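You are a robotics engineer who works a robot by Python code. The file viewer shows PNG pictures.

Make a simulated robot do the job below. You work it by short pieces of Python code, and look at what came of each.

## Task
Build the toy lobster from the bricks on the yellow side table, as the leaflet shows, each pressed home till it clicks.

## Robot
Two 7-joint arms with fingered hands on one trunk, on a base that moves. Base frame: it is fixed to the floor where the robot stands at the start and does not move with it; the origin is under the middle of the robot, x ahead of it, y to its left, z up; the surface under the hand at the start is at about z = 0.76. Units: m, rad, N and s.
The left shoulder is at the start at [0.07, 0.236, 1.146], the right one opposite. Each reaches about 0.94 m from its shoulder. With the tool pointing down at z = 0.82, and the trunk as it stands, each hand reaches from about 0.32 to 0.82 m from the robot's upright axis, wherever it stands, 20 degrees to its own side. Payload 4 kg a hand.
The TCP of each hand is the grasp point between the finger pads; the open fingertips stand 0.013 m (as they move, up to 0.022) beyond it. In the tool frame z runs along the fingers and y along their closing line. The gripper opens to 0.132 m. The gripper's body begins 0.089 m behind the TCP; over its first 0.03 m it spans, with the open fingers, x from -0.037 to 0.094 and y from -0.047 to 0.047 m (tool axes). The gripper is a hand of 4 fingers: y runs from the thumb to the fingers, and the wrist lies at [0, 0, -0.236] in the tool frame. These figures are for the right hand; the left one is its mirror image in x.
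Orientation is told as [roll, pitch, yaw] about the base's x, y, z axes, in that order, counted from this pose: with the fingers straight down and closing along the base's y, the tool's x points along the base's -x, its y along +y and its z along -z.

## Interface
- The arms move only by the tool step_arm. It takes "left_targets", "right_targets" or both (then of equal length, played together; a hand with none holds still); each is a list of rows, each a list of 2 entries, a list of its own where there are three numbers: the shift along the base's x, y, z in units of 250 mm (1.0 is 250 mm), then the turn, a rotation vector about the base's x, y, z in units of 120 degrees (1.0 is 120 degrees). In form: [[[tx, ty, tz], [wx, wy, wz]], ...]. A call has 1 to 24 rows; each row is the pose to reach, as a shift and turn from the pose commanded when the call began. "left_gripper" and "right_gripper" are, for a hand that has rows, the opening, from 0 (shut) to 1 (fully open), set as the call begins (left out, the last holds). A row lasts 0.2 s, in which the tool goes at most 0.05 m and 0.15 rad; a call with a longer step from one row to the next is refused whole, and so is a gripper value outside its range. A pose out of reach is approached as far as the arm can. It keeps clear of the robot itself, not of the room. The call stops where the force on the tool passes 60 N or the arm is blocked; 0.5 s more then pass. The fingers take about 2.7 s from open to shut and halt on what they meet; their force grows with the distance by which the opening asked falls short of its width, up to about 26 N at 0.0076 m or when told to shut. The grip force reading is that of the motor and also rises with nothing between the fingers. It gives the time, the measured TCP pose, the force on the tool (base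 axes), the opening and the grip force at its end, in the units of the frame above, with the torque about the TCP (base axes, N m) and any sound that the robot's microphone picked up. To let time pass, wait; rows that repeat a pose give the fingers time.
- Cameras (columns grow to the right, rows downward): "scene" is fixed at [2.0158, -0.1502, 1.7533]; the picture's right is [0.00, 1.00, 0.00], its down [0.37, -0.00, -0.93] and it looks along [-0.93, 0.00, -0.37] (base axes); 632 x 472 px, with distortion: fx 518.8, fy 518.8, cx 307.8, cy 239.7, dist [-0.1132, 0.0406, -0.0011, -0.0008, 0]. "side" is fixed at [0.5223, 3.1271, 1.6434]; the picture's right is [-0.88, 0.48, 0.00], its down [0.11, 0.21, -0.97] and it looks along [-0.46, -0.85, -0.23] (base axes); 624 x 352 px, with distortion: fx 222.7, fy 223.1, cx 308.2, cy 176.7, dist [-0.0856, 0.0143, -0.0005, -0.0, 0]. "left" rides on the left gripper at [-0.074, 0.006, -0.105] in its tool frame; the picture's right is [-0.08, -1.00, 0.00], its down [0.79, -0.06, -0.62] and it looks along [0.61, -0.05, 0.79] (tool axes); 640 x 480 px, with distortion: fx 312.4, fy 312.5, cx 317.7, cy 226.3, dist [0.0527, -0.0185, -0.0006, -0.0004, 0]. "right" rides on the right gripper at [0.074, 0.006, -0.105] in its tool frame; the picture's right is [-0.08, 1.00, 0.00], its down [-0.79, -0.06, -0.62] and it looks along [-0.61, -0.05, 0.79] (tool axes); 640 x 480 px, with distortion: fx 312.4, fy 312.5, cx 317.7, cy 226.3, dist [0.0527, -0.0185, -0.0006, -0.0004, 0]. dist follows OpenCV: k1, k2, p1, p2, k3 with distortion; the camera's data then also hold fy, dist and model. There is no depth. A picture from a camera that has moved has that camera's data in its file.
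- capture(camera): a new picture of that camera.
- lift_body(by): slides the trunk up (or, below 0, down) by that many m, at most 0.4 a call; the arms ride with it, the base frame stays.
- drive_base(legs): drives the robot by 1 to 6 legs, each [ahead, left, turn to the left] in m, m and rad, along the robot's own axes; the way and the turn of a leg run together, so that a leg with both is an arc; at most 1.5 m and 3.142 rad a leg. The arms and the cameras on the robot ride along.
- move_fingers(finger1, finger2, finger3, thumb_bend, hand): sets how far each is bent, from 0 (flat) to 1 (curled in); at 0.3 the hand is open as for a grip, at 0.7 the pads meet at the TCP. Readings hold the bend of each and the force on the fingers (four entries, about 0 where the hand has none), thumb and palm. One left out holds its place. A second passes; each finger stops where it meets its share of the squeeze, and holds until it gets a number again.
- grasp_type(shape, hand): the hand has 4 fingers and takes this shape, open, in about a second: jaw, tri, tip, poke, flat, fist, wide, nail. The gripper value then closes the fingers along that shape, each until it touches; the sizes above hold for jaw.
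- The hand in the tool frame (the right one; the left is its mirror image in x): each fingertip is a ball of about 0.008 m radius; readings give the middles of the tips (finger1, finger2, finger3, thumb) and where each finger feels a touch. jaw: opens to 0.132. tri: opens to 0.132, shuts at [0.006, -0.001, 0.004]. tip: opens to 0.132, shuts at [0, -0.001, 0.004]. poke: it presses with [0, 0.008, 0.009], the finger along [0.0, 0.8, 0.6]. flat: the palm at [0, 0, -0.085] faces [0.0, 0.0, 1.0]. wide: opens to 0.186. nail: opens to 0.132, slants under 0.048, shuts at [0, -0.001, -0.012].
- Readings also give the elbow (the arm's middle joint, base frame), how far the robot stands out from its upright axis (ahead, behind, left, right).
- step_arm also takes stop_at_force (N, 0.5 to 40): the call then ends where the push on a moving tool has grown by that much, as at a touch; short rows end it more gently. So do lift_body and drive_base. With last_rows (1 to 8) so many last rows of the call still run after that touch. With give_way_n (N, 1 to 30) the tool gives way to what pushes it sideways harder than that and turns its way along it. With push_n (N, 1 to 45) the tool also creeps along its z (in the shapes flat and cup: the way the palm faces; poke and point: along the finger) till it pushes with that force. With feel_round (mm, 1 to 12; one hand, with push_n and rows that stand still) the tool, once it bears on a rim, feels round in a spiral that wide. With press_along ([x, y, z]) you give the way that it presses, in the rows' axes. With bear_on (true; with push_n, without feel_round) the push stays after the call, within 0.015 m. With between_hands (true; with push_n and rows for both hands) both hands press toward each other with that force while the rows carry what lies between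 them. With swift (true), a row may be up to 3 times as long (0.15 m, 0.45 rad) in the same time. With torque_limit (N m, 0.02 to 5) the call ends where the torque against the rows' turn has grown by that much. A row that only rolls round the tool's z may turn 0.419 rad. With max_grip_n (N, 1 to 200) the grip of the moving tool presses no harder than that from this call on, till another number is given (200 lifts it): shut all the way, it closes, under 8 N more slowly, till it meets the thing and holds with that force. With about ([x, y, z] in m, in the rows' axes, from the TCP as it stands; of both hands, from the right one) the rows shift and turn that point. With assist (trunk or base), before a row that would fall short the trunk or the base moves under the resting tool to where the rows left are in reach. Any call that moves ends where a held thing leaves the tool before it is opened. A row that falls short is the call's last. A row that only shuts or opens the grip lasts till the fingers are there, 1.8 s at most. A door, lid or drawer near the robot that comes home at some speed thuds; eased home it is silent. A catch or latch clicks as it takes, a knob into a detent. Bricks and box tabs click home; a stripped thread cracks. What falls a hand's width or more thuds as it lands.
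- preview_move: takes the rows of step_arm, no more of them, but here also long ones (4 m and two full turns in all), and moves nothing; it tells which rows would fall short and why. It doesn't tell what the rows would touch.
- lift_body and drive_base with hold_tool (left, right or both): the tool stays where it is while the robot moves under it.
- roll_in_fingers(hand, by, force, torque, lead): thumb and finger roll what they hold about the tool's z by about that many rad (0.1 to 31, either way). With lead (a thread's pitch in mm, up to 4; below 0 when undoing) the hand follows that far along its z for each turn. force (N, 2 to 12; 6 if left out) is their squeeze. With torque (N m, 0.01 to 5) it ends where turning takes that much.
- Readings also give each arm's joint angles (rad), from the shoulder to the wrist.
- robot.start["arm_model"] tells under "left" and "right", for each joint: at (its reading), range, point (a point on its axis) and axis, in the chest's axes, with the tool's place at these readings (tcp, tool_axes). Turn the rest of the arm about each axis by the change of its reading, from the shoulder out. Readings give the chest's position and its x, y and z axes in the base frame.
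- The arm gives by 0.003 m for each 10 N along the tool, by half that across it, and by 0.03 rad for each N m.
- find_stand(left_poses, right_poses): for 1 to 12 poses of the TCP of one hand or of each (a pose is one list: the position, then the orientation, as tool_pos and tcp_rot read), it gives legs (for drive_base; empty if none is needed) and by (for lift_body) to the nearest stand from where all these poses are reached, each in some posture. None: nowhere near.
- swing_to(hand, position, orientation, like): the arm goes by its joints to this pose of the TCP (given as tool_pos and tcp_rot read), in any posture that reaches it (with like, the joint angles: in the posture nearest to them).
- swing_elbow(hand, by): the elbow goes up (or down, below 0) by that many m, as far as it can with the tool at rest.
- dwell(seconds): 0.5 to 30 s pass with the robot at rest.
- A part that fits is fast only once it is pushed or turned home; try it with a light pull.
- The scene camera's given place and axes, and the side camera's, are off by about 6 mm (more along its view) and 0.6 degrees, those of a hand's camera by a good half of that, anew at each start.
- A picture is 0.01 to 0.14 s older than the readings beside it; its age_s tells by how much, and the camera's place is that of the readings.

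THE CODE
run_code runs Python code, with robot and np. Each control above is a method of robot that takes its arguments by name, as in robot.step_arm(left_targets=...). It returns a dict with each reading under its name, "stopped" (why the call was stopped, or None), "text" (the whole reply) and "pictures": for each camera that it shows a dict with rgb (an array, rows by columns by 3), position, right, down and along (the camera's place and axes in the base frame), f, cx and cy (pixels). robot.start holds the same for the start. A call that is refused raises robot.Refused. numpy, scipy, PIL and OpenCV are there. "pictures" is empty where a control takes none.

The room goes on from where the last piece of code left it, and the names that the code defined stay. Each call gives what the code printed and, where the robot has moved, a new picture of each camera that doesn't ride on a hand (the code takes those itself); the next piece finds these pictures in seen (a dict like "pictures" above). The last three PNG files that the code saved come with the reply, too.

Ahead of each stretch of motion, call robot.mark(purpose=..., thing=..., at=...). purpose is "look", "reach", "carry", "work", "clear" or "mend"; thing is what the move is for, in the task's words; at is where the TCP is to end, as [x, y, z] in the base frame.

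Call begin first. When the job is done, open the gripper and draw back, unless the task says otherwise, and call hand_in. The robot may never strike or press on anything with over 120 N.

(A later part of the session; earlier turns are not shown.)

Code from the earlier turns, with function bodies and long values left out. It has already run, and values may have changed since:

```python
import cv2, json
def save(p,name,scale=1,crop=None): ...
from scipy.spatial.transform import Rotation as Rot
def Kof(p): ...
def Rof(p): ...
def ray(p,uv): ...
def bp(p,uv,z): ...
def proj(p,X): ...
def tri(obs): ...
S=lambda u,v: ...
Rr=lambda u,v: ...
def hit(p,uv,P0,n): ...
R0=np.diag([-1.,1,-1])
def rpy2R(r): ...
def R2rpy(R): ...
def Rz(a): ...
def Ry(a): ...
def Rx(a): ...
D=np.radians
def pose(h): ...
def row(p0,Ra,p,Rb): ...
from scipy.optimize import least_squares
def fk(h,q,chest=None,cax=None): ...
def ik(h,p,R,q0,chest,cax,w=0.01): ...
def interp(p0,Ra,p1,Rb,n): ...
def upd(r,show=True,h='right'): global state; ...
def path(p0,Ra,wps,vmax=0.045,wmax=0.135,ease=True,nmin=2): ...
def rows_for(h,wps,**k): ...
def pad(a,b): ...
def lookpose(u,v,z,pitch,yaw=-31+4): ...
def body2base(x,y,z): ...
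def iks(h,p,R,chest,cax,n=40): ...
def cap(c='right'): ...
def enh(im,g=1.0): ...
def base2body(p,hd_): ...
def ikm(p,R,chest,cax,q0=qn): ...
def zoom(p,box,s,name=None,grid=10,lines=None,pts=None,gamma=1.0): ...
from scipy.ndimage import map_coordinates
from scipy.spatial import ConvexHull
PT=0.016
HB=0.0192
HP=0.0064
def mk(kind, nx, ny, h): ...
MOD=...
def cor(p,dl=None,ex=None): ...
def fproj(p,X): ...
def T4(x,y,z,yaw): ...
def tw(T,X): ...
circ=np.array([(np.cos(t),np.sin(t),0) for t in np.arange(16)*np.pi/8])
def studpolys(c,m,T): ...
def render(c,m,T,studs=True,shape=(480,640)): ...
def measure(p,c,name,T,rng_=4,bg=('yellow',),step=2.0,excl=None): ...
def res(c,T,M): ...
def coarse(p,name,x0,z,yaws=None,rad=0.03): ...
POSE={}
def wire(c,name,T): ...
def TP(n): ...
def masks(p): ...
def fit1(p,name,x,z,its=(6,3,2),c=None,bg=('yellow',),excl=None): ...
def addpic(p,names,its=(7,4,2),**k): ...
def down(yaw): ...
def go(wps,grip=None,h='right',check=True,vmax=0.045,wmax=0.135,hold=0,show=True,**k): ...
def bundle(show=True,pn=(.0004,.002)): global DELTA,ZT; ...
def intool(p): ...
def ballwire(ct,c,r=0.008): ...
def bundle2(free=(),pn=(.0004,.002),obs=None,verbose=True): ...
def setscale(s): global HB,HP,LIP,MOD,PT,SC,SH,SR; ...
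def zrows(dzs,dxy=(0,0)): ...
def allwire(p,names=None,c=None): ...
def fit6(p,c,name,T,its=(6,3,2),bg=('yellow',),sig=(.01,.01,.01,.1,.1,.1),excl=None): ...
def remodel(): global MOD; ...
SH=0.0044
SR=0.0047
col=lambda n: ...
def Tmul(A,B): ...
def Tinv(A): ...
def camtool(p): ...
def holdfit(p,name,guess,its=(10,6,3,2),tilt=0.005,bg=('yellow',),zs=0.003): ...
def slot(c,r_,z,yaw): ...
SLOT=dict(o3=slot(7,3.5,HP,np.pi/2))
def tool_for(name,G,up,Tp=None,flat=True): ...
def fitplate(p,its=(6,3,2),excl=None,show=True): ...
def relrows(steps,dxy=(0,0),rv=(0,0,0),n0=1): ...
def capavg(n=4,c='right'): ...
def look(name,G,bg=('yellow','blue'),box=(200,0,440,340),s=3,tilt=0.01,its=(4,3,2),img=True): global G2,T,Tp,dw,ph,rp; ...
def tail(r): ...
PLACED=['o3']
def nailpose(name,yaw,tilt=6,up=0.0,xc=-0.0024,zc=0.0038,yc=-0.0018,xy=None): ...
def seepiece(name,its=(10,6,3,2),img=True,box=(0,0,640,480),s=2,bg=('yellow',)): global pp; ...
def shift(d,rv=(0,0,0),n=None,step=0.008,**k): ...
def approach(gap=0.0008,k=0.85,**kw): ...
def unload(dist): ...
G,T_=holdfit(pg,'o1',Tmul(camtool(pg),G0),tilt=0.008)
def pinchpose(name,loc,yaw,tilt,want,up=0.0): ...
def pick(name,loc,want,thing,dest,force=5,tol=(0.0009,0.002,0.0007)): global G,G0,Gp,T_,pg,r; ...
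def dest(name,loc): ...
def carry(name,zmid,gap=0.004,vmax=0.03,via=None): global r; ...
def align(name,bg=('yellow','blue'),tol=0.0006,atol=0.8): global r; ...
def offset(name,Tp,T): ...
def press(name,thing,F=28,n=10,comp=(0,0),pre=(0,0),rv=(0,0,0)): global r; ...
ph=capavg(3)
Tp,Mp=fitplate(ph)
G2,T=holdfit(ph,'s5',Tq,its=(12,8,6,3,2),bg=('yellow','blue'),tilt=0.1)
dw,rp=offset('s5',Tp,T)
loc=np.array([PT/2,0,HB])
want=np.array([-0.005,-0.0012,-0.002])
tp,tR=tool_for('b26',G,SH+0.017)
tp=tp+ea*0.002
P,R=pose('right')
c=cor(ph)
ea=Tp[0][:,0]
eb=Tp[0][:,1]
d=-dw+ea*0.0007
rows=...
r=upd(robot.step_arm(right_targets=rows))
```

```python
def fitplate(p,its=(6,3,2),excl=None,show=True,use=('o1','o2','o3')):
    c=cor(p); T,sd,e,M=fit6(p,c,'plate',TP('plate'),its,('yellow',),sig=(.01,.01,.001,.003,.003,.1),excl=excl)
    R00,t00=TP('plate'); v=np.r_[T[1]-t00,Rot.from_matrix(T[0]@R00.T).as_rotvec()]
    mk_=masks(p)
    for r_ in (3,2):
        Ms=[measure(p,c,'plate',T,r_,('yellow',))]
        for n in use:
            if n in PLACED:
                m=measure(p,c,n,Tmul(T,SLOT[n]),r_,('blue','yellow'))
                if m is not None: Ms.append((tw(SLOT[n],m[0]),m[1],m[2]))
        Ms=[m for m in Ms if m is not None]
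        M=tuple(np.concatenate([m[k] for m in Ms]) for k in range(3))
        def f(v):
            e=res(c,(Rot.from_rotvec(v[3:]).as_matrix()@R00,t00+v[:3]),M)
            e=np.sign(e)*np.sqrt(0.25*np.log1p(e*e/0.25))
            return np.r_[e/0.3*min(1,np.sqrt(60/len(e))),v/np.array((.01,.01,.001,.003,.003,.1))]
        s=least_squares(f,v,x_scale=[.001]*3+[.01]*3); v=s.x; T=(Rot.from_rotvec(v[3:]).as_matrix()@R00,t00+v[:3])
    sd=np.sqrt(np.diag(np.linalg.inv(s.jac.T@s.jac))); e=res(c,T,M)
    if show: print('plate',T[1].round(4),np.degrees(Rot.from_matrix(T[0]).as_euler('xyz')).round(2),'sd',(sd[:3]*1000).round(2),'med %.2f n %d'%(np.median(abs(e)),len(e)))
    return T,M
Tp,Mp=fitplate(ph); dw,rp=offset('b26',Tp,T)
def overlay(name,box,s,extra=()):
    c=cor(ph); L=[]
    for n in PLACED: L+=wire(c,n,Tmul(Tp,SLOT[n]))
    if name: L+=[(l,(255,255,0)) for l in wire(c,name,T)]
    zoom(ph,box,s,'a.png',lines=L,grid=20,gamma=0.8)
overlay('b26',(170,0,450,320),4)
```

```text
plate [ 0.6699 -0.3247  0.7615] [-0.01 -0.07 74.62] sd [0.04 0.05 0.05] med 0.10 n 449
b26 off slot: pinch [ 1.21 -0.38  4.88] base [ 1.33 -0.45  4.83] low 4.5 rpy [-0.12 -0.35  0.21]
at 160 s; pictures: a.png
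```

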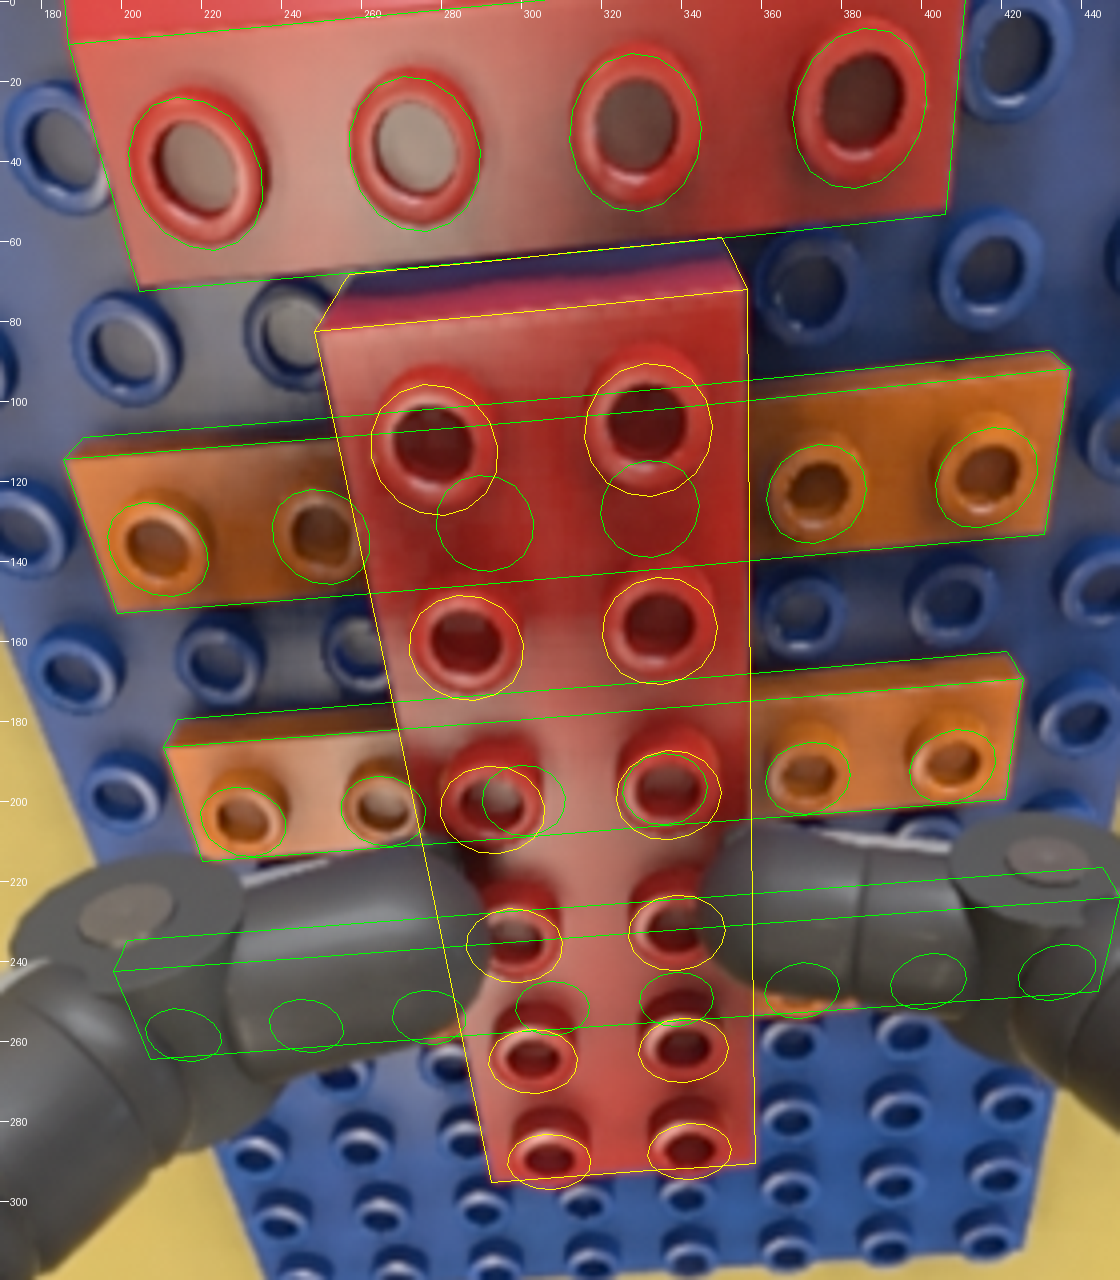

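```python
r=shift([-dw[0]*0.9,-dw[1]*0.9,0.0],(0,0,-rp[2]*0.5)); look('b26',G2,img=False,tilt=0.03)
if np.linalg.norm(dw[:2])>0.0007:
    r=shift([-dw[0]*0.9,-dw[1]*0.9,0.0]); look('b26',G2,img=False,tilt=0.03)
if np.linalg.norm(dw[:2])<0.0008:
    press('b26','red 2x6 brick (body)',30,comp=(-0.0008,0.0))
    look('b26',G2,box=(120,0,500,340),s=2,tilt=0.06,its=(10,6,4,3,2))
```

```text
t 160.0 stop None pos [0.6652, -0.3366, 0.7947] rot [0.016, 0.002, 1.295] F [-0.3, 0.5, 0.2] M [-0.02, -0.01, -0.04] w 0.0175 ff 5.5
plate [ 0.6688 -0.3259  0.7608] [-0.   -0.1  74.67] sd [0.04 0.05 0.05] med 0.09 n 457
b26 in tool [ 2.7 -1.8 16.5] rpy [-1.2 -0.2  0.6] sd [0.15 0.09 0.14] rms 0.23 n 81
b26 off slot: pinch [ 0.82 -0.45  4.49] base [ 0.81 -0.57  4.5 ] low 4.4 rpy [-0.26  0.03  0.25]
t 160.5 stop None pos [0.6642, -0.3388, 0.7941] rot [0.016, 0.002, 1.294] F [0.6, 1.0, 0.3] M [0.03, 0.05, -0.03] w 0.0175 ff 5.8
plate [ 0.6681 -0.3258  0.7612] [-0.03 -0.09 74.67] sd [0.04 0.05 0.05] med 0.09 n 455
b26 in tool [ 2.7 -1.8 16.5] rpy [-1.2 -0.6  0.6] sd [0.16 0.09 0.11] rms 0.15 n 80
b26 off slot: pinch [-0.33 -0.56  4.75] base [-0.21 -0.67  4.7 ] low 4.3 rpy [-0.25 -0.35  0.2 ]
t 162.7 stop None pos [0.6661, -0.3375, 0.785] rot [0.001, 0.0, 1.294] F [-1.9, -2.5, 29.6] M [0.0, -0.13, 0.02] w 0.0244 ff 5.7
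[0.0, 22.6, 0.0, 0.1, 25.4, 0.1] [None, [-0.0029, 0.0138, -0.0067], None, [-0.0018, -0.0131, -0.0064]]
['heard: click']
plate [ 0.6681 -0.3266  0.7611] [ 0.03 -0.04 74.79] sd [0.04 0.05 0.04] med 0.09 n 468
b26 in tool [ 2.8 -0.1 12.3] rpy [-0.6 -0.1  0.5] sd [0.19 0.13 0.11] rms 0.22 n 74
b26 off slot: pinch [-0.03  0.08  0.25] base [-0.05 -0.06  0.26] low 0.1 rpy [-0.45  0.07 -0.07]
at 163 s; pictures: scene, side, a.png
```

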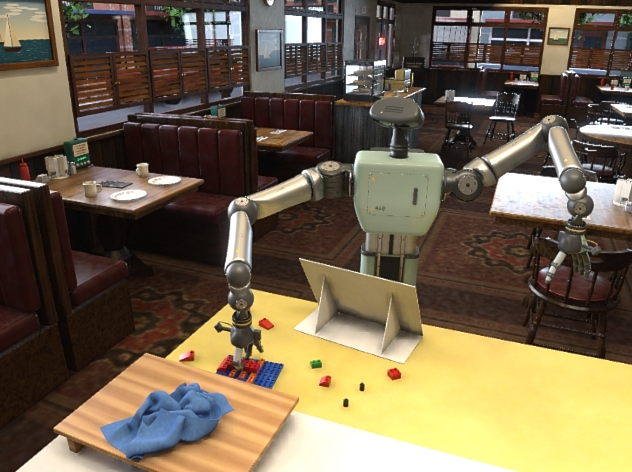

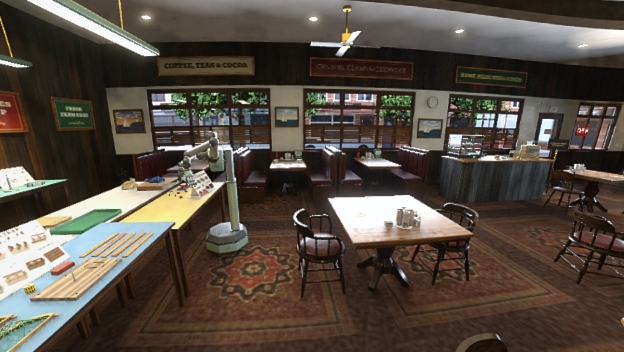

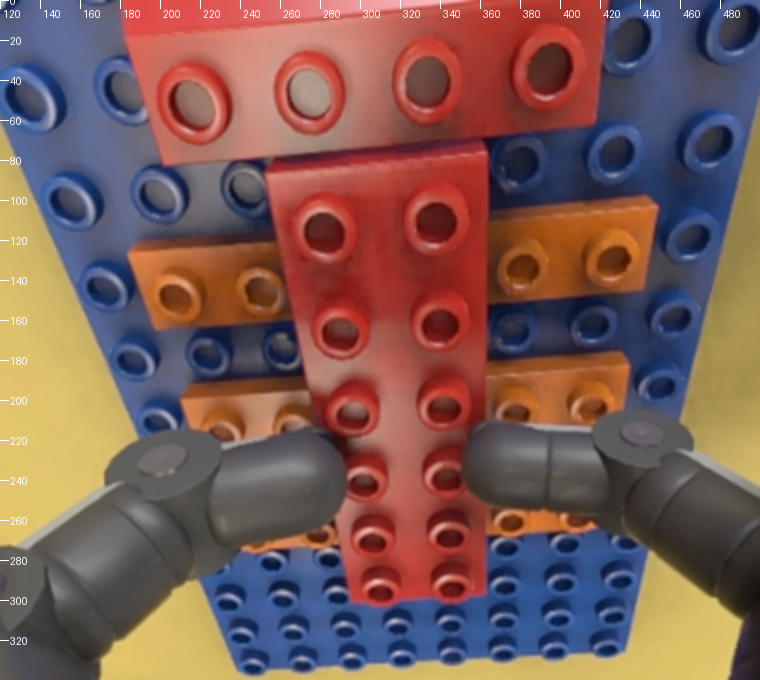

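```python
PLACED.append('b26'); POSE['plate']=np.array([0.6686,-0.3268,D(74.75)])
SLOT.update(s1=slot(8.5,3.5,HP,0),s2=slot(9,6.5,HP,0),s3=slot(9,0.5,HP,0),s4=slot(2.5,3.5,2*HP+HB,np.pi),r22=slot(4.5,3.5,2*HP+HB,0),k1=slot(7,4,2*HP+HB,0),k2=slot(7,3,2*HP+HB,0))
RI=0.0030
def mstuds(p,c,name,T,rng_=2.5,ri=None):
    ri=ri or RI; img=np.sqrt(p['lin']/255)*255; ts=np.arange(-rng_-1,rng_+1.01,0.25); Xs=[];Ns=[];Us=[]
    hsv=cv2.cvtColor(p['rgb'],cv2.COLOR_RGB2HSV); ok=masks(p)[col(name)]
    for s in MOD[name]['St']:
        for t in np.arange(24)*np.pi/12:
            e=np.array([np.cos(t),np.sin(t),0]); X=s+[0,0,SH]+e*ri; u=fproj(c,tw(T,X))
            if not(10<u[0]<630 and 10<u[1]<470): continue
            tg=fproj(c,tw(T,X+np.array([-e[1],e[0],0])*1e-4))-u; tg/=np.linalg.norm(tg); n=np.array([tg[1],-tg[0]])
            uo=fproj(c,tw(T,X+e*0.0009))
            if n@(uo-u)<0: n=-n
            if not ok[int(round(uo[1])),int(round(uo[0]))]: continue
            P=u+ts[:,None]*n; pr_=np.stack([map_coordinates(img[...,k],[P[:,1],P[:,0]],order=1) for k in range(3)],1)
            g=np.linalg.norm(pr_[4:]-pr_[:-4],axis=1); k=np.argmax(g)
            if g[k]<12 or k in(0,len(g)-1): continue
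            w=np.clip(g-0.7*g[k],0,None)*(np.abs(np.arange(len(g))-k)<6); Xs.append(X);Ns.append(n);Us.append(u+n*(w@ts[2:-2])/w.sum())
    return (np.array(Xs),np.array(Ns),np.array(Us)) if len(Xs)>5 else None
c=cor(ph); Ts=Tmul(Tp,SLOT['b26']); M=mstuds(ph,c,'b26',Ts); e=res(c,Ts,M)
A_=np.c_[np.ones(len(e)),M[1]]; print(len(e),np.median(e),np.linalg.lstsq(A_,e,rcond=None)[0],np.median(abs(e-np.median(e))))
P,R=pose('right'); robot.mark(purpose='clear',thing='red 2x6 brick (body)',at=(P+[0,0,0.04]).tolist())
r=unload(0.0165)
r=upd(robot.step_arm(right_targets=zrows([0.0,0.005,0.018,0.035]),right_gripper=0.030/0.132))
yw=POSE['s1'][2]
loc=np.array([-PT/2,0,HB]); want=np.array([0.005,-0.0015,-0.002])
hp,hR=pinchpose('s1',loc,yw,0.5,want,0.020); print(hp,np.degrees(yw))
robot.mark(purpose='reach',thing='red 2x2 slope (head)',at=(hp-[0,0,0.020]).tolist())
r=go([(np.r_[hp[:2]+[0.02,0],0.82],hR),(hp,hR)]); print(r['right_joint angles'])
Gp,T_=seepiece('s1'); print(tw(Gp,loc))
```

```text
277 0.25086198761769296 [0.0956 0.0017 0.4012] 0.3734222490609713
t 164.0 stop None pos [0.664, -0.3372, 0.7893] rot [0.012, 0.002, 1.294] F [1.3, 0.2, 1.8] M [0.03, -0.05, -0.03] w 0.0183 ff 5.8
t 166.2 stop None pos [0.663, -0.3366, 0.8224] rot [0.014, 0.002, 1.295] F [-0.4, 0.6, -0.4] M [-0.01, -0.02, 0.01] w 0.0301 ff 0.1
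[ 0.2881 -0.3747  0.7967] -8.767255747366042
t 169.2 stop None pos [0.2885, -0.3758, 0.7969] rot [0.007, 0.002, -0.152] F [-0.5, 0.8, 0.5] M [-0.04, -0.02, 0.02] w 0.0301 ff 0.1
[1.086, 1.976, -1.883, 2.114, -0.808, -0.188, 0.044]
s1 in tool [-2.2 -1.3 37.1] rpy [-0.4 -0.2 -0.1] sd [0.1  0.06 0.19] rms 0.20 n 111
s1 moved [-2.  -0.  -0.2]
[ 0.0058 -0.0011  0.0181]
at 169 s; pictures: scene, side, a.png
```

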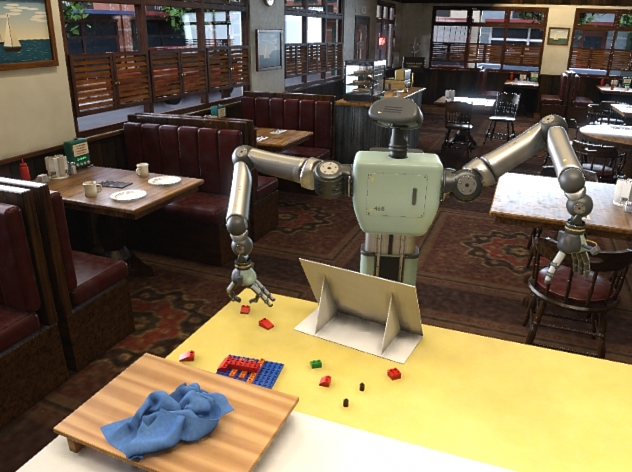

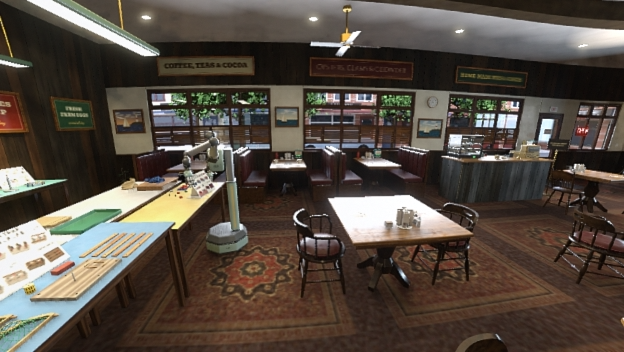

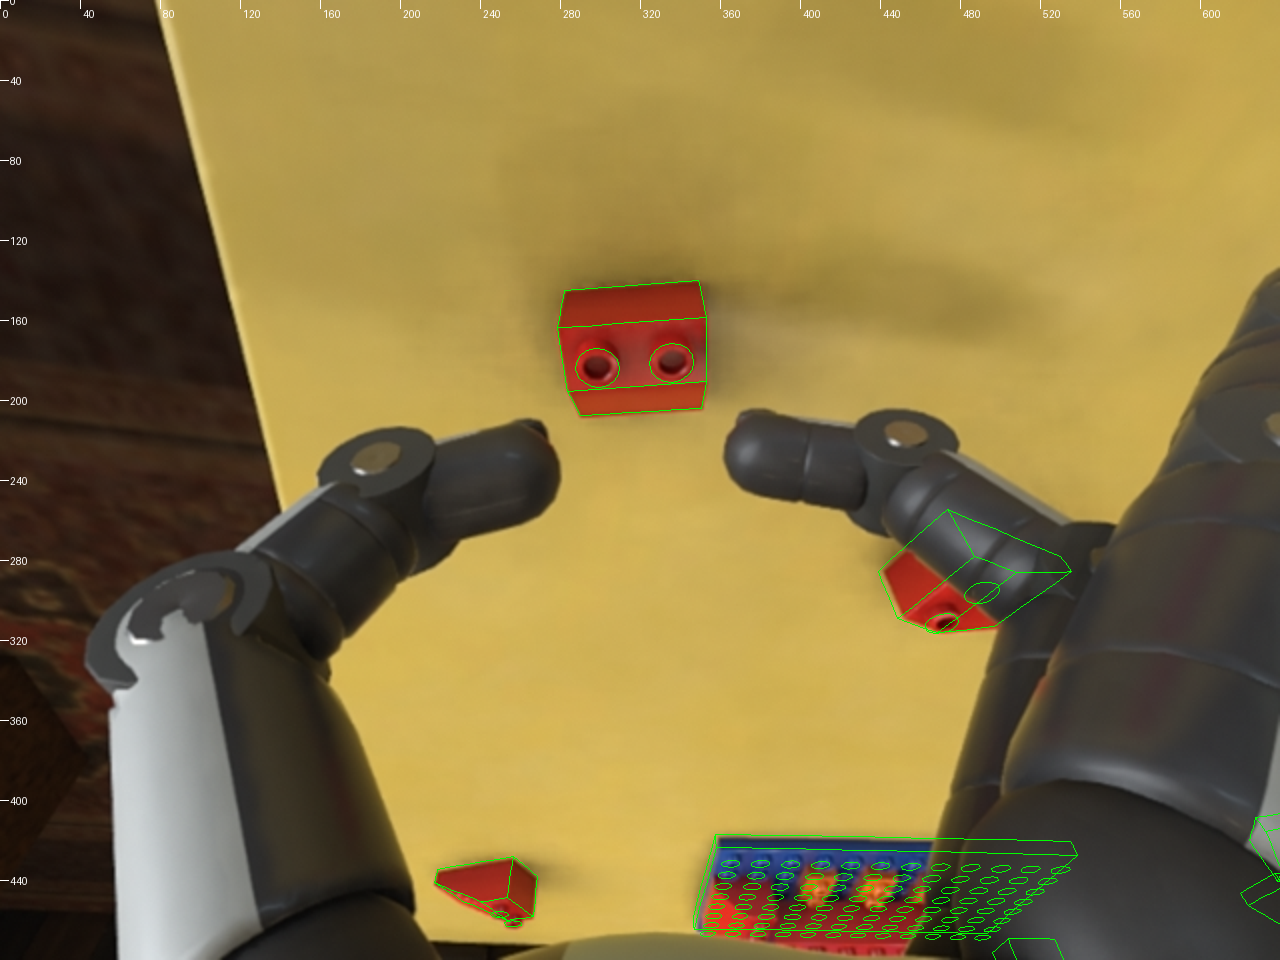

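```python
def fit6s(p,c,name,T,its,bg,sig,piv):
    """outline and stud holes; priors on the motion of the local point piv and on the turn"""
    R00,t00=T; P0=tw(T,piv); v=np.zeros(6)
    def mkT(v):
        R_=Rot.from_rotvec(v[3:]).as_matrix()@R00; return (R_,P0+v[:3]-R_@piv)
    for r_ in its:
        Ms=[measure(p,c,name,mkT(v),r_,bg)]
        if r_<=3: Ms.append(mstuds(p,c,name,mkT(v),min(r_,2.0)))
        wt=np.concatenate([np.full(len(m[0]),w) for m,w in zip(Ms,(1,0.6)) if m is not None]); Ms=[m for m in Ms if m is not None]
        M=tuple(np.concatenate([m[k] for m in Ms]) for k in range(3)); sc=0.25 if r_<=3 else 2.0
        def f(v):
            e=res(c,mkT(v),M); e=np.sign(e)*np.sqrt(sc*np.log1p(e*e/sc))*wt
            return np.r_[e/0.3*min(1,np.sqrt(50/len(e))),v/np.array(sig)]
        s=least_squares(f,v,x_scale=[.001]*3+[.01]*3); v=s.x
    return mkT(v),np.sqrt(np.diag(np.linalg.inv(s.jac.T@s.jac))),res(c,mkT(v),M),M
def holdfit(p,name,guess,its=(10,6,3,2),tilt=0.005,bg=('yellow',),zs=0.002,xs=0.004):
    T,sd,e,M=fit6s(p,cor(p),name,guess,its,bg,(xs,xs,zs,tilt,tilt,.05),loc)
    G=Tmul(Tinv(camtool(p)),T)
    print(name,'pinch in tool',(tw(G,loc)*1000).round(1),'rpy',np.degrees(Rot.from_matrix(R0@G[0]).as_euler('xyz')).round(1),'sd',(sd[:3]*1000).round(2),np.degrees(sd[3:]).round(1),'med %.2f n %d'%(np.median(abs(e)),len(e)))
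    return G,T
pick('s1',loc,want,'red 2x2 slope (head)',dest('s1',loc),force=7,tol=(0.001,0.0025,0.0008))
```

```text
t 170.3 stop None pos [0.288, -0.3744, 0.7769] rot [0.007, 0.002, -0.152] F [-0.3, -0.5, -0.5] M [0.02, 0.01, 0.0] w 0.0301 ff 0.0
s1 pinch in tool [ 5.5 -1.5 -2. ] rpy [-0.5 -0.6 -0.1] sd [0.1  0.04 0.16] [0.2 0.1 0.2] med 0.21 n 169
s1 moved [0.5 0.6 0.2]
err [0.5 0.  0. ]
t 171.8 stop None pos [0.2879, -0.3743, 0.7773] rot [0.007, 0.002, -0.152] F [-0.2, 0.7, 0.1] M [-0.03, 0.02, 0.0] w 0.0174 ff 6.7
[0.0, 6.0, 0.1, 0.0, 6.2, 0.0] [None, [0.005, 0.0114, -0.0026], None, [0.0048, -0.0136, -0.0027]] [[0.0224, 0.0915, -0.0035], [-0.0001, 0.0165, -0.0109], [-0.0233, 0.0915, -0.0039], [0.0001, -0.0204, -0.0122]]
s1 pinch in tool [ 5.4 -1.3 -1.7] rpy [-0.1 -1.2 -0.7] sd [0.1  0.04 0.17] [0.3 0.2 0.3] med 0.15 n 140
t 172.7 stop None pos [0.2871, -0.3751, 0.7893] rot [0.007, 0.0, -0.152] F [0.0, 1.1, -0.1] M [0.04, 0.02, 0.02] w 0.0171 ff 6.8
[0.1, 6.1, 0.0, 0.0, 6.1, 0.0] [None, [0.0055, 0.0112, -0.0033], None, [0.0045, -0.0145, -0.0031]]
s1 pinch in tool [ 5.4 -1.2 -1.3] rpy [ 0.2 -1.  -0.7] sd [0.1  0.04 0.18] [0.3 0.2 0.3] med 0.17 n 144
at 173 s; pictures: scene, side, a.png
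```

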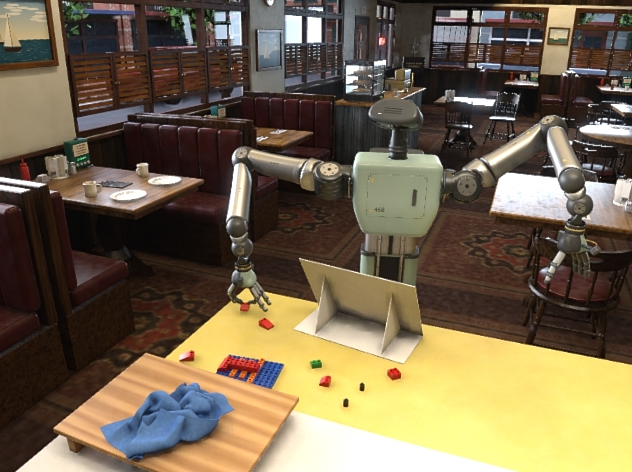

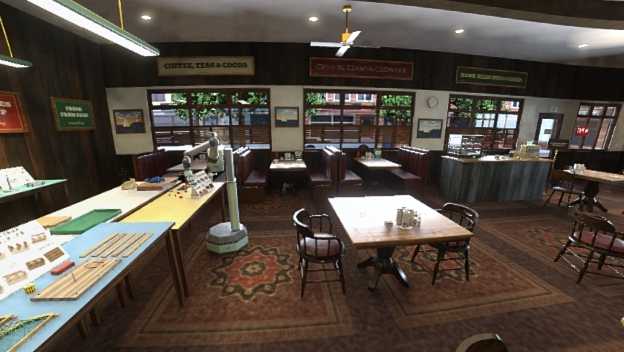

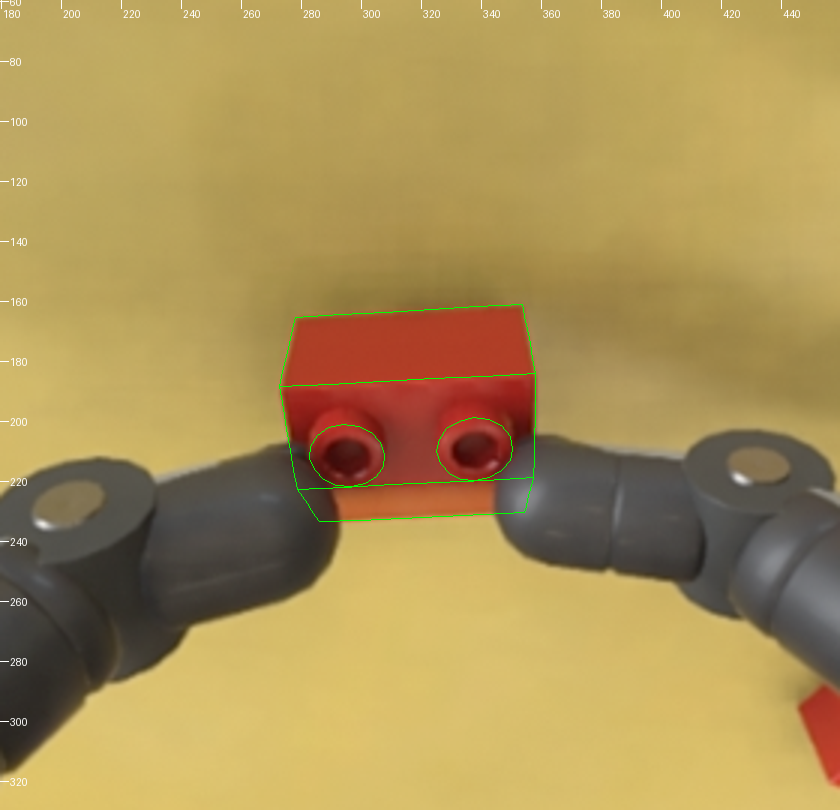

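```python
def levelG(G,tilt=0.5):
    rp_=Rot.from_matrix(R0@G[0]).as_euler('xyz'); Rn=R0@Rx(-D(tilt))@Rz(rp_[2]); return (Rn,tw(G,loc)-Rn@loc)
def carry(name,zmid,gap=0.004,off=(0,0),vmax=0.033,via=None,tilt=0.5):
    global r
    tp,tR=tool_for(name,levelG(G,tilt),SH+gap); tp=tp+TP('plate')[0]@np.r_[off,0]; print(tp,np.degrees(R2rpy(tR)))
    P,R=pose('right'); z=max(zmid,tp[2]+0.015)
    wps=[(np.r_[P[:2],z],R)]+(via or [])+[(np.r_[tp[:2],z],tR),(tp,tR)]
    r=go(wps,vmax=vmax,wmax=0.13); print(r['right_finger forces'],r.get('right_touch'),r['right_fingertips'])
def look(name,G,bg=('yellow','blue'),box=(170,60,470,330),s=3,tilt=0.04,its=(4,3,2,2),img=True):
    global ph,Tp,T,dw,rp,G2
    ph=capavg(3); Tp,Mp=fitplate(ph); G2,T=holdfit(ph,name,Tmul(camtool(ph),G),its=its,bg=bg,tilt=tilt,zs=0.0007,xs=0.001); dw,rp=offset(name,Tp,T)
    if img: overlay(name,box,s)
carry('s1',0.828,gap=0.004,off=(0.005,0))
look('s1',G)
```

```text
[ 0.6805 -0.2783  0.7922] [ 0.5     0.     75.4394]
t 176.5 stop None pos [0.6808, -0.2785, 0.7929] rot [0.006, 0.002, 1.313] F [0.0, 1.0, 1.1] M [0.02, -0.01, 0.0] w 0.0168 ff 6.6
[0.1, 5.9, 0.0, 0.0, 6.0, 0.1] [None, [0.0059, 0.011, -0.0023], None, [0.005, -0.0139, -0.0028]] [[0.0226, 0.0871, -0.0002], [-0.0001, 0.0165, -0.0109], [-0.0234, 0.083, 0.0028], [0.0001, -0.0204, -0.0122]]
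Traceback (most recent call last):
  File "code74", line 3, in fitplate
    c=cor(p); T,sd,e,M=fit6(p,c,'plate',TP('plate'),its,('yellow',),sig=(.01,.01,.001,.003,.003,.1),excl=excl)
                       ~~~~^^^^^^^^^^^^^^^^^^^^^^^^^^^^^^^^^^^^^^^^^^^^^^^^^^^^^^^^^^^^^^^^^^^^^^^^^^^^^^^^^^^
  File "code31", line 11, in fit6
    s=least_squares(f,np.zeros(6),x_scale=[.001]*3+[.01]*3); v=s.x
  File "code31", line 8, in f
    T_=(Rot.from_rotvec(v[3:]).as_matrix()@R00,t00+v[:3]); e=res(c,T_,M)
                                                             ~~~^^^^^^^^
  File "code18", line 98, in res
    def res(c,T,M): return ((fproj(c,tw(T,M[0]))-M[2])*M[1]).sum(1)
                                          ~^^^
TypeError: 'NoneType' object is not subscriptable
at 177 s; pictures: scene, side
```

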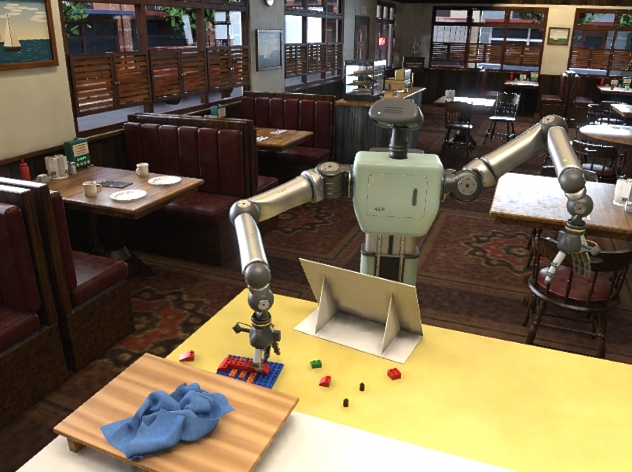

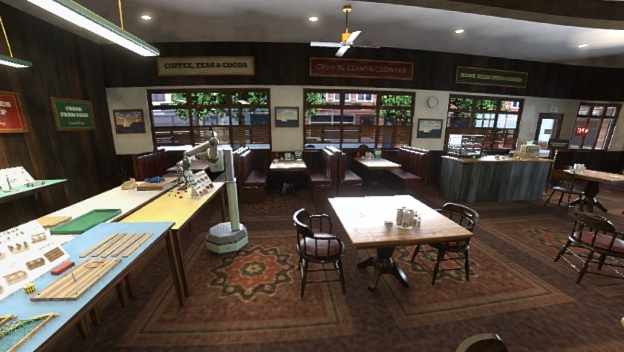

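```python
def measure(p,c,name,T,rng_=4,bg=('yellow',),step=2.0,excl=None):
    m=MOD[name]; V=m['V'].copy(); Rc=Rof(c); Xc=(tw(T,V)-c['position'])@Rc.T
    if Xc[:,2].min()<0.002:
        return None
    nn=Xc[:,:2]/Xc[:,2:]; hv=ConvexHull(nn).vertices; cen=nn[hv].mean(0)
    sm=np.zeros((480,640),np.uint8)
    Sc=(tw(T,m['St'])-c['position'])@Rc.T; keep=(Sc[:,2]>0.02)&(np.abs(Sc[:,:2]/Sc[:,2:]).max(1)<1.3)
    for P in studpolys(c,dict(St=m['St'][keep]),T): cv2.fillConvexPoly(sm,np.round(P*16).astype(np.int32),1,cv2.LINE_8,4)
    if name!='plate': sm=cv2.dilate(sm,np.ones((3,3),np.uint8))
    if excl is not None: sm=sm|excl
    mk_=masks(p); inn=mk_[col(name)]; out=np.any([mk_[b] for b in bg],0)
    if 'lin' not in p: p['lin']=(255*(np.asarray(p['rgb'])/255.)**2.2).astype(np.float32)
    img=p['lin']; Xs=[];Ns=[];Us=[]; ts=np.arange(-rng_-3,rng_+3.01,0.25)
    for i,j in zip(hv,np.roll(hv,-1)):
        Lp=np.linalg.norm(nn[i]-nn[j])*c['f']; mg=0 if m['kind']=='round' else 2.0
        if Lp<2*mg+0.5: continue
        n=max(1,int((Lp-2*mg)/step)); ss=(mg+(np.arange(n)+0.5)/n*(Lp-2*mg))/Lp
        q=nn[i]+ss[:,None]*(nn[j]-nn[i]); ss=ss[(np.abs(q[:,0])<1.05)&(np.abs(q[:,1])<0.85)]
        tn=(nn[j]-nn[i]); on=np.array([tn[1],-tn[0]]); on*=np.sign(on@(nn[i]-cen))
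        for s in ss:
            s=s/Xc[j,2]/(s/Xc[j,2]+(1-s)/Xc[i,2])
            X=V[i]*(1-s)+V[j]*s; u,u2=fproj(c,tw(T,np.array([X,X+(V[j]-V[i])*0.005])))
            if not(rng_+4<u[0]<635-rng_ and rng_+4<u[1]<475-rng_): continue
            if sm[int(round(u[1])),int(round(u[0]))]: continue
            t=(u2-u)/np.linalg.norm(u2-u); nrm=np.array([t[1],-t[0]])
            if nrm@on<0: nrm=-nrm
            P=u+ts[:,None]*nrm
            Pi=np.round(P).astype(int); ii=inn[Pi[:,1],Pi[:,0]]; oo=out[Pi[:,1],Pi[:,0]]
            ks=[k for k in range(10,len(ts)-10) if ii[k-8] and oo[k+8] and oo[k+10]]
            if not ks: continue
            prof=np.stack([map_coordinates(img[...,k],[P[:,1],P[:,0]],order=1) for k in range(3)],1)
            chp=prof/(prof.sum(1,keepdims=True)+1e-6) if col(name) not in('black','white') else prof/255
            k=max(ks,key=lambda k:np.linalg.norm(chp[k+2]-chp[k-2]))
            dc=prof[k+7]-prof[k-7]
            if np.linalg.norm(dc)<12: continue
            f=(prof[k-7:k+8]-prof[k-7])@dc/(dc@dc)
            w=np.where((f[:-1]<0.5)&(f[1:]>=0.5))[0]
            if not len(w): continue
            w=w[-1]; t0=ts[k-7+w]+0.25*(0.5-f[w])/(f[w+1]-f[w])
            Xs.append(X);Ns.append(nrm);Us.append(u+t0*nrm)
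    if len(Xs)<4: return None
    return np.array(Xs),np.array(Ns),np.array(Us)
def overlay(name,box,s,fn='a.png'):
    c=cor(ph); L=[]
    for n in PLACED:
        Tn=Tmul(Tp,SLOT[n]); Xc=(tw(Tn,MOD[n]['V'])-c['position'])@Rof(c).T
        if Xc[:,2].min()>0.02 and np.abs(Xc[:,:2]/Xc[:,2:]).max()<1.7: L+=wire(c,n,Tn)
    if name: L+=[(l,(255,255,0)) for l in wire(c,name,T)]
    zoom(ph,box,s,fn,lines=L,grid=20,gamma=0.8)
look('s1',G,box=(120,20,520,330),s=3)
```

```text
plate [ 0.6689 -0.3249  0.7611] [-0.01  0.05 74.9 ] sd [0.04 0.04 0.05] med 0.13 n 409
s1 pinch in tool [ 6.1 -0.9 -2.4] rpy [ 4.5 -0.5  2.5] sd [0.11 0.28 0.42] [0.2 0.2 0.4] med 0.23 n 82
s1 off slot: pinch [ 1.71 -0.06  8.95] base [1.71 2.01 9.06] low 7.6 rpy [ 5.04 -0.28  2.86]
at 177 s; pictures: a.png
```

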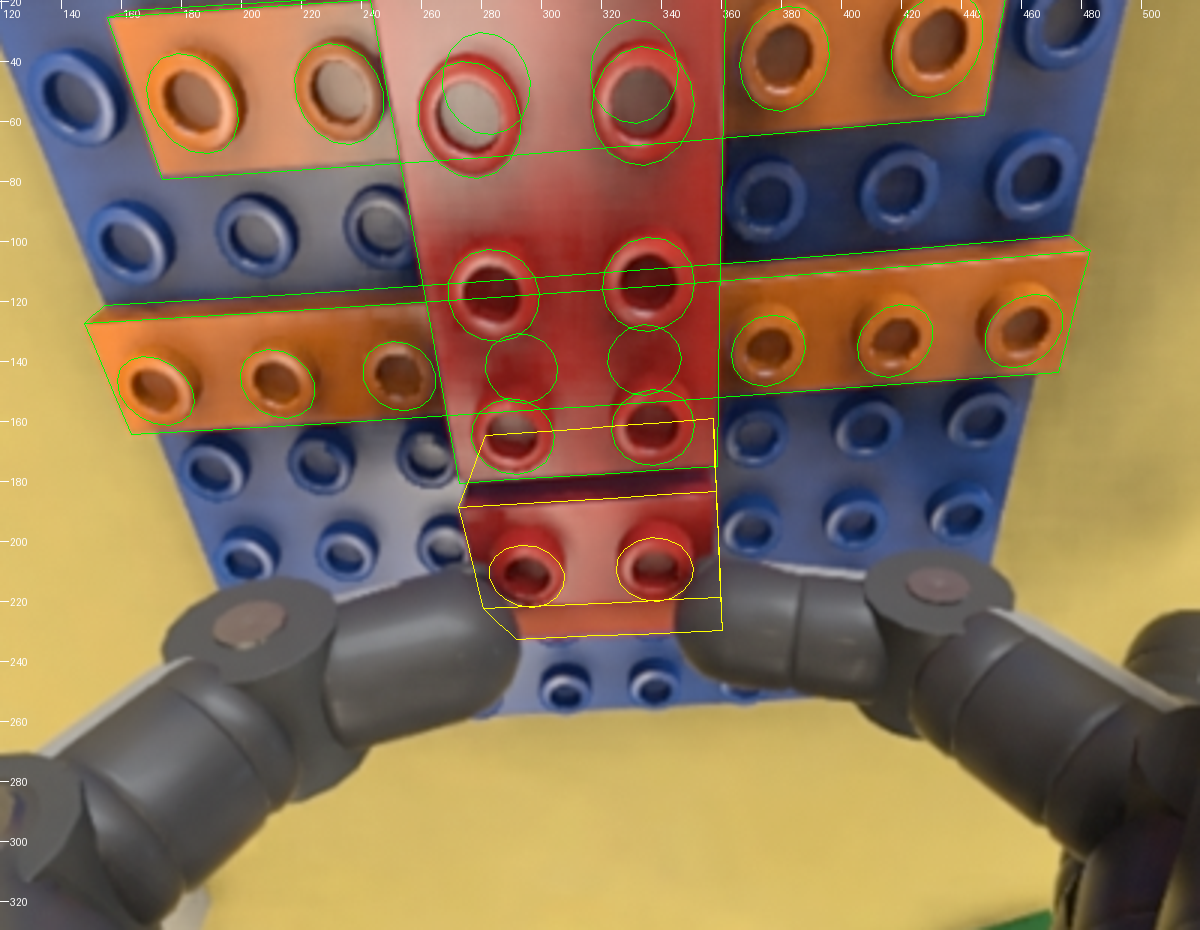

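```python
def redmask(p,Tp):
    c=cor(p); m=np.zeros((480,640),np.uint8)
    for n in PLACED:
        if col(n)=='orange': continue
        Tn=Tmul(Tp,SLOT[n]); V=MOD[n]['V']; H=ConvexHull(V)
        X=np.concatenate([np.linspace(V[a],V[b],12) for f in H.simplices for a,b in((f[0],f[1]),(f[1],f[2]),(f[0],f[2]))]+[s+circ*SR+[0,0,SH] for s in MOD[n]['St']][:0])
        Xc=(tw(Tn,X)-c['position'])@Rof(c).T; k=(Xc[:,2]>0.02)&(np.abs(Xc[:,:2]/np.maximum(Xc[:,2:],1e-3)).max(1)<1.4)
        if k.sum()>3: cv2.fillConvexPoly(m,np.round(cv2.convexHull(fproj(c,tw(Tn,X[k])).astype(np.float32))[:,0]).astype(np.int32),1)
        Sc=(tw(Tn,MOD[n]['St'])-c['position'])@Rof(c).T; kk=(Sc[:,2]>0.02)&(np.abs(Sc[:,:2]/Sc[:,2:]).max(1)<1.3)
        for P in studpolys(c,dict(St=MOD[n]['St'][kk]),Tn): cv2.fillConvexPoly(m,np.round(P).astype(np.int32),1)
    return cv2.dilate(m,np.ones((9,9),np.uint8))
def heldfit(p,name,G,Tp,its=(4,3,2,2),sag=0.06,oth=0.008,pos=0.0006,bg=('yellow','blue')):
    """fit in the tool frame: the piece mostly swings about the closing axis"""
    c=cor(p); Tt=camtool(p); ex=redmask(p,Tp) if col(name)=='red' else None; P0=tw(G,loc); v=np.zeros(6); sig=np.array([pos,pos,pos,oth,sag,oth])
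    def mkG(v):
        R_=Rot.from_rotvec(v[3:]).as_matrix()@G[0]; return (R_,P0+v[:3]-R_@loc)
    for r_ in its:
        Tw=Tmul(Tt,mkG(v)); Ms=[measure(p,c,name,Tw,r_,bg,excl=ex,step=1.5),mstuds(p,c,name,Tw,min(r_,3.0))]
        wt=np.concatenate([np.full(len(m[0]),w) for m,w in zip(Ms,(1,0.6)) if m is not None]); Ms=[m for m in Ms if m is not None]
        M=tuple(np.concatenate([m[k] for m in Ms]) for k in range(3)); sc=0.25 if r_<=3 else 1.0
        def f(v):
            e=res(c,Tmul(Tt,mkG(v)),M); e=np.sign(e)*np.sqrt(sc*np.log1p(e*e/sc))*wt
            return np.r_[e/0.3*min(1,np.sqrt(30/len(e))),v/sig]
        v=least_squares(f,v,x_scale=[.001]*3+[.01]*3).x
    G_=mkG(v); e=res(c,Tmul(Tt,G_),M)
    print(name,'pinch in tool',(tw(G_,loc)*1000).round(1),'rpy',np.degrees(Rot.from_matrix(R0@G_[0]).as_euler('xyz')).round(1),'med %.2f n %d'%(np.median(abs(e)),len(e)))
    return G_,Tmul(Tt,G_)
def look(name,G,box=(170,60,470,330),s=3,img=True,**k):
    global ph,Tp,T,dw,rp,G2
    ph=capavg(3); Tp,Mp=fitplate(ph); G2,T=heldfit(ph,name,G,Tp,**k); dw,rp=offset(name,Tp,T)
    if img: overlay(name,box,s)
look('s1',G,box=(230,130,400,270),s=6)
```

```text
plate [ 0.6689 -0.3249  0.761 ] [-0.01  0.05 74.9 ] sd [0.04 0.04 0.05] med 0.13 n 405
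s1 pinch in tool [ 5.6 -1.2 -1.7] rpy [ 0.3 -0.5 -0.7] med 0.21 n 87
s1 off slot: pinch [ 2.22 -0.31  8.22] base [ 2.3  -0.09  8.25] low 8.0 rpy [ 0.8  -0.24 -0.32]
at 177 s; pictures: a.png
```

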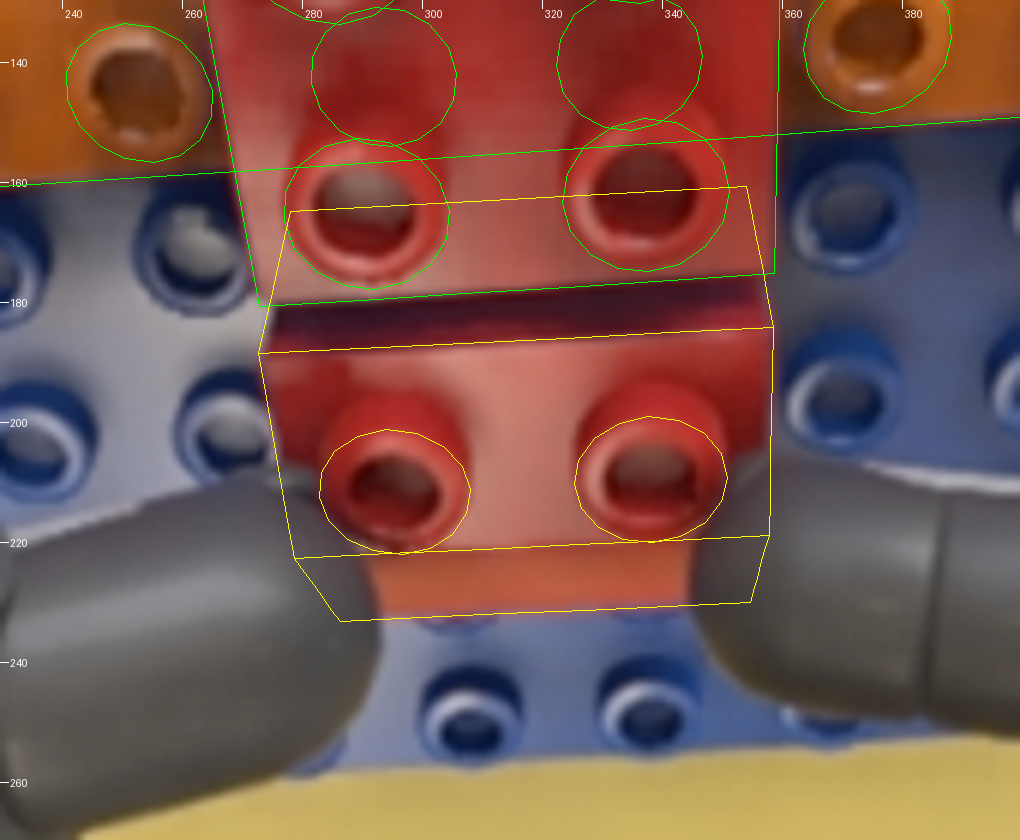

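```python
def settle(name,tol=0.0007,atol=1.2,bias=(0,0),maxit=3):
    global r
    b=Tp[0]@np.r_[bias,0]
    for i in range(maxit):
        e=dw-b
        if i and np.linalg.norm(e[:2])<tol and abs(rp[2])<D(atol): return True
        r=shift([-e[0]*0.9,-e[1]*0.9,-max(0,dw[2]-SH-0.0005)],(0,0,-rp[2]*0.8 if abs(rp[2])>D(0.4) else 0),step=0.004)
        look(name,G2,img=False)
    return np.linalg.norm((dw-b)[:2])<tol
if settle('s1',bias=(0.0002,0)):
    press('s1','red 2x2 slope (head)',22,n=9,comp=(-0.0005,0.0))
look('s1',G2,box=(230,130,400,270),s=5,its=(8,5,3,2),pos=0.003,sag=0.1,oth=0.02)
```

```text
t 177.2 stop None pos [0.6801, -0.2808, 0.7887] rot [0.006, 0.0, 1.313] F [-0.4, -0.5, -1.1] M [-0.03, 0.0, 0.0] w 0.0168 ff 7.3
plate [ 0.6688 -0.3241  0.7608] [-0.06  0.01 74.93] sd [0.04 0.03 0.05] med 0.15 n 462
s1 pinch in tool [ 5.8 -1.1 -1.8] rpy [ 0.4 -0.6 -0.6] med 0.29 n 91
s1 off slot: pinch [ 1.1  -0.83  5.8 ] base [ 1.25 -0.58  5.87] low 5.5 rpy [ 0.86 -0.45 -0.3 ]
t 177.6 stop None pos [0.6799, -0.2814, 0.7875] rot [0.006, 0.0, 1.313] F [0.4, -0.3, 0.7] M [0.0, -0.01, 0.0] w 0.0168 ff 7.0
plate [ 0.6685 -0.3255  0.7602] [-0.11 -0.05 74.89] sd [0.04 0.03 0.04] med 0.13 n 430
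s1 pinch in tool [ 5.6 -1.2 -1.6] rpy [ 0.4 -0.7 -0.5] med 0.26 n 88
s1 off slot: pinch [ 0.56 -0.26  4.78] base [ 0.74 -0.02  4.86] low 4.5 rpy [ 0.79 -0.54 -0.15]
t 179.6 stop None pos [0.6798, -0.2799, 0.7807] rot [0.005, -0.004, 1.314] F [-3.9, -1.0, 20.7] M [-0.1, -0.05, -0.04] w 0.0215 ff 6.8
[0.0, 18.3, 0.1, 0.0, 19.3, 0.0] [None, [0.0025, 0.0119, -0.0059], None, [0.0022, -0.0149, -0.0069]]
['heard: click']
plate [ 0.6693 -0.3239  0.7608] [-0.09  0.05 74.9 ] sd [0.04 0.03 0.04] med 0.17 n 498
s1 pinch in tool [ 6.1 -0.4 -2.8] rpy [ 0.2 -4.4 -0.1] med 0.33 n 56
s1 off slot: pinch [ 0.55  0.29 -2.8 ] base [ 2.04  0.51 -2.11] low -3.5 rpy [ 0.59 -4.57  0.17]
at 180 s; pictures: scene, side, a.png
```

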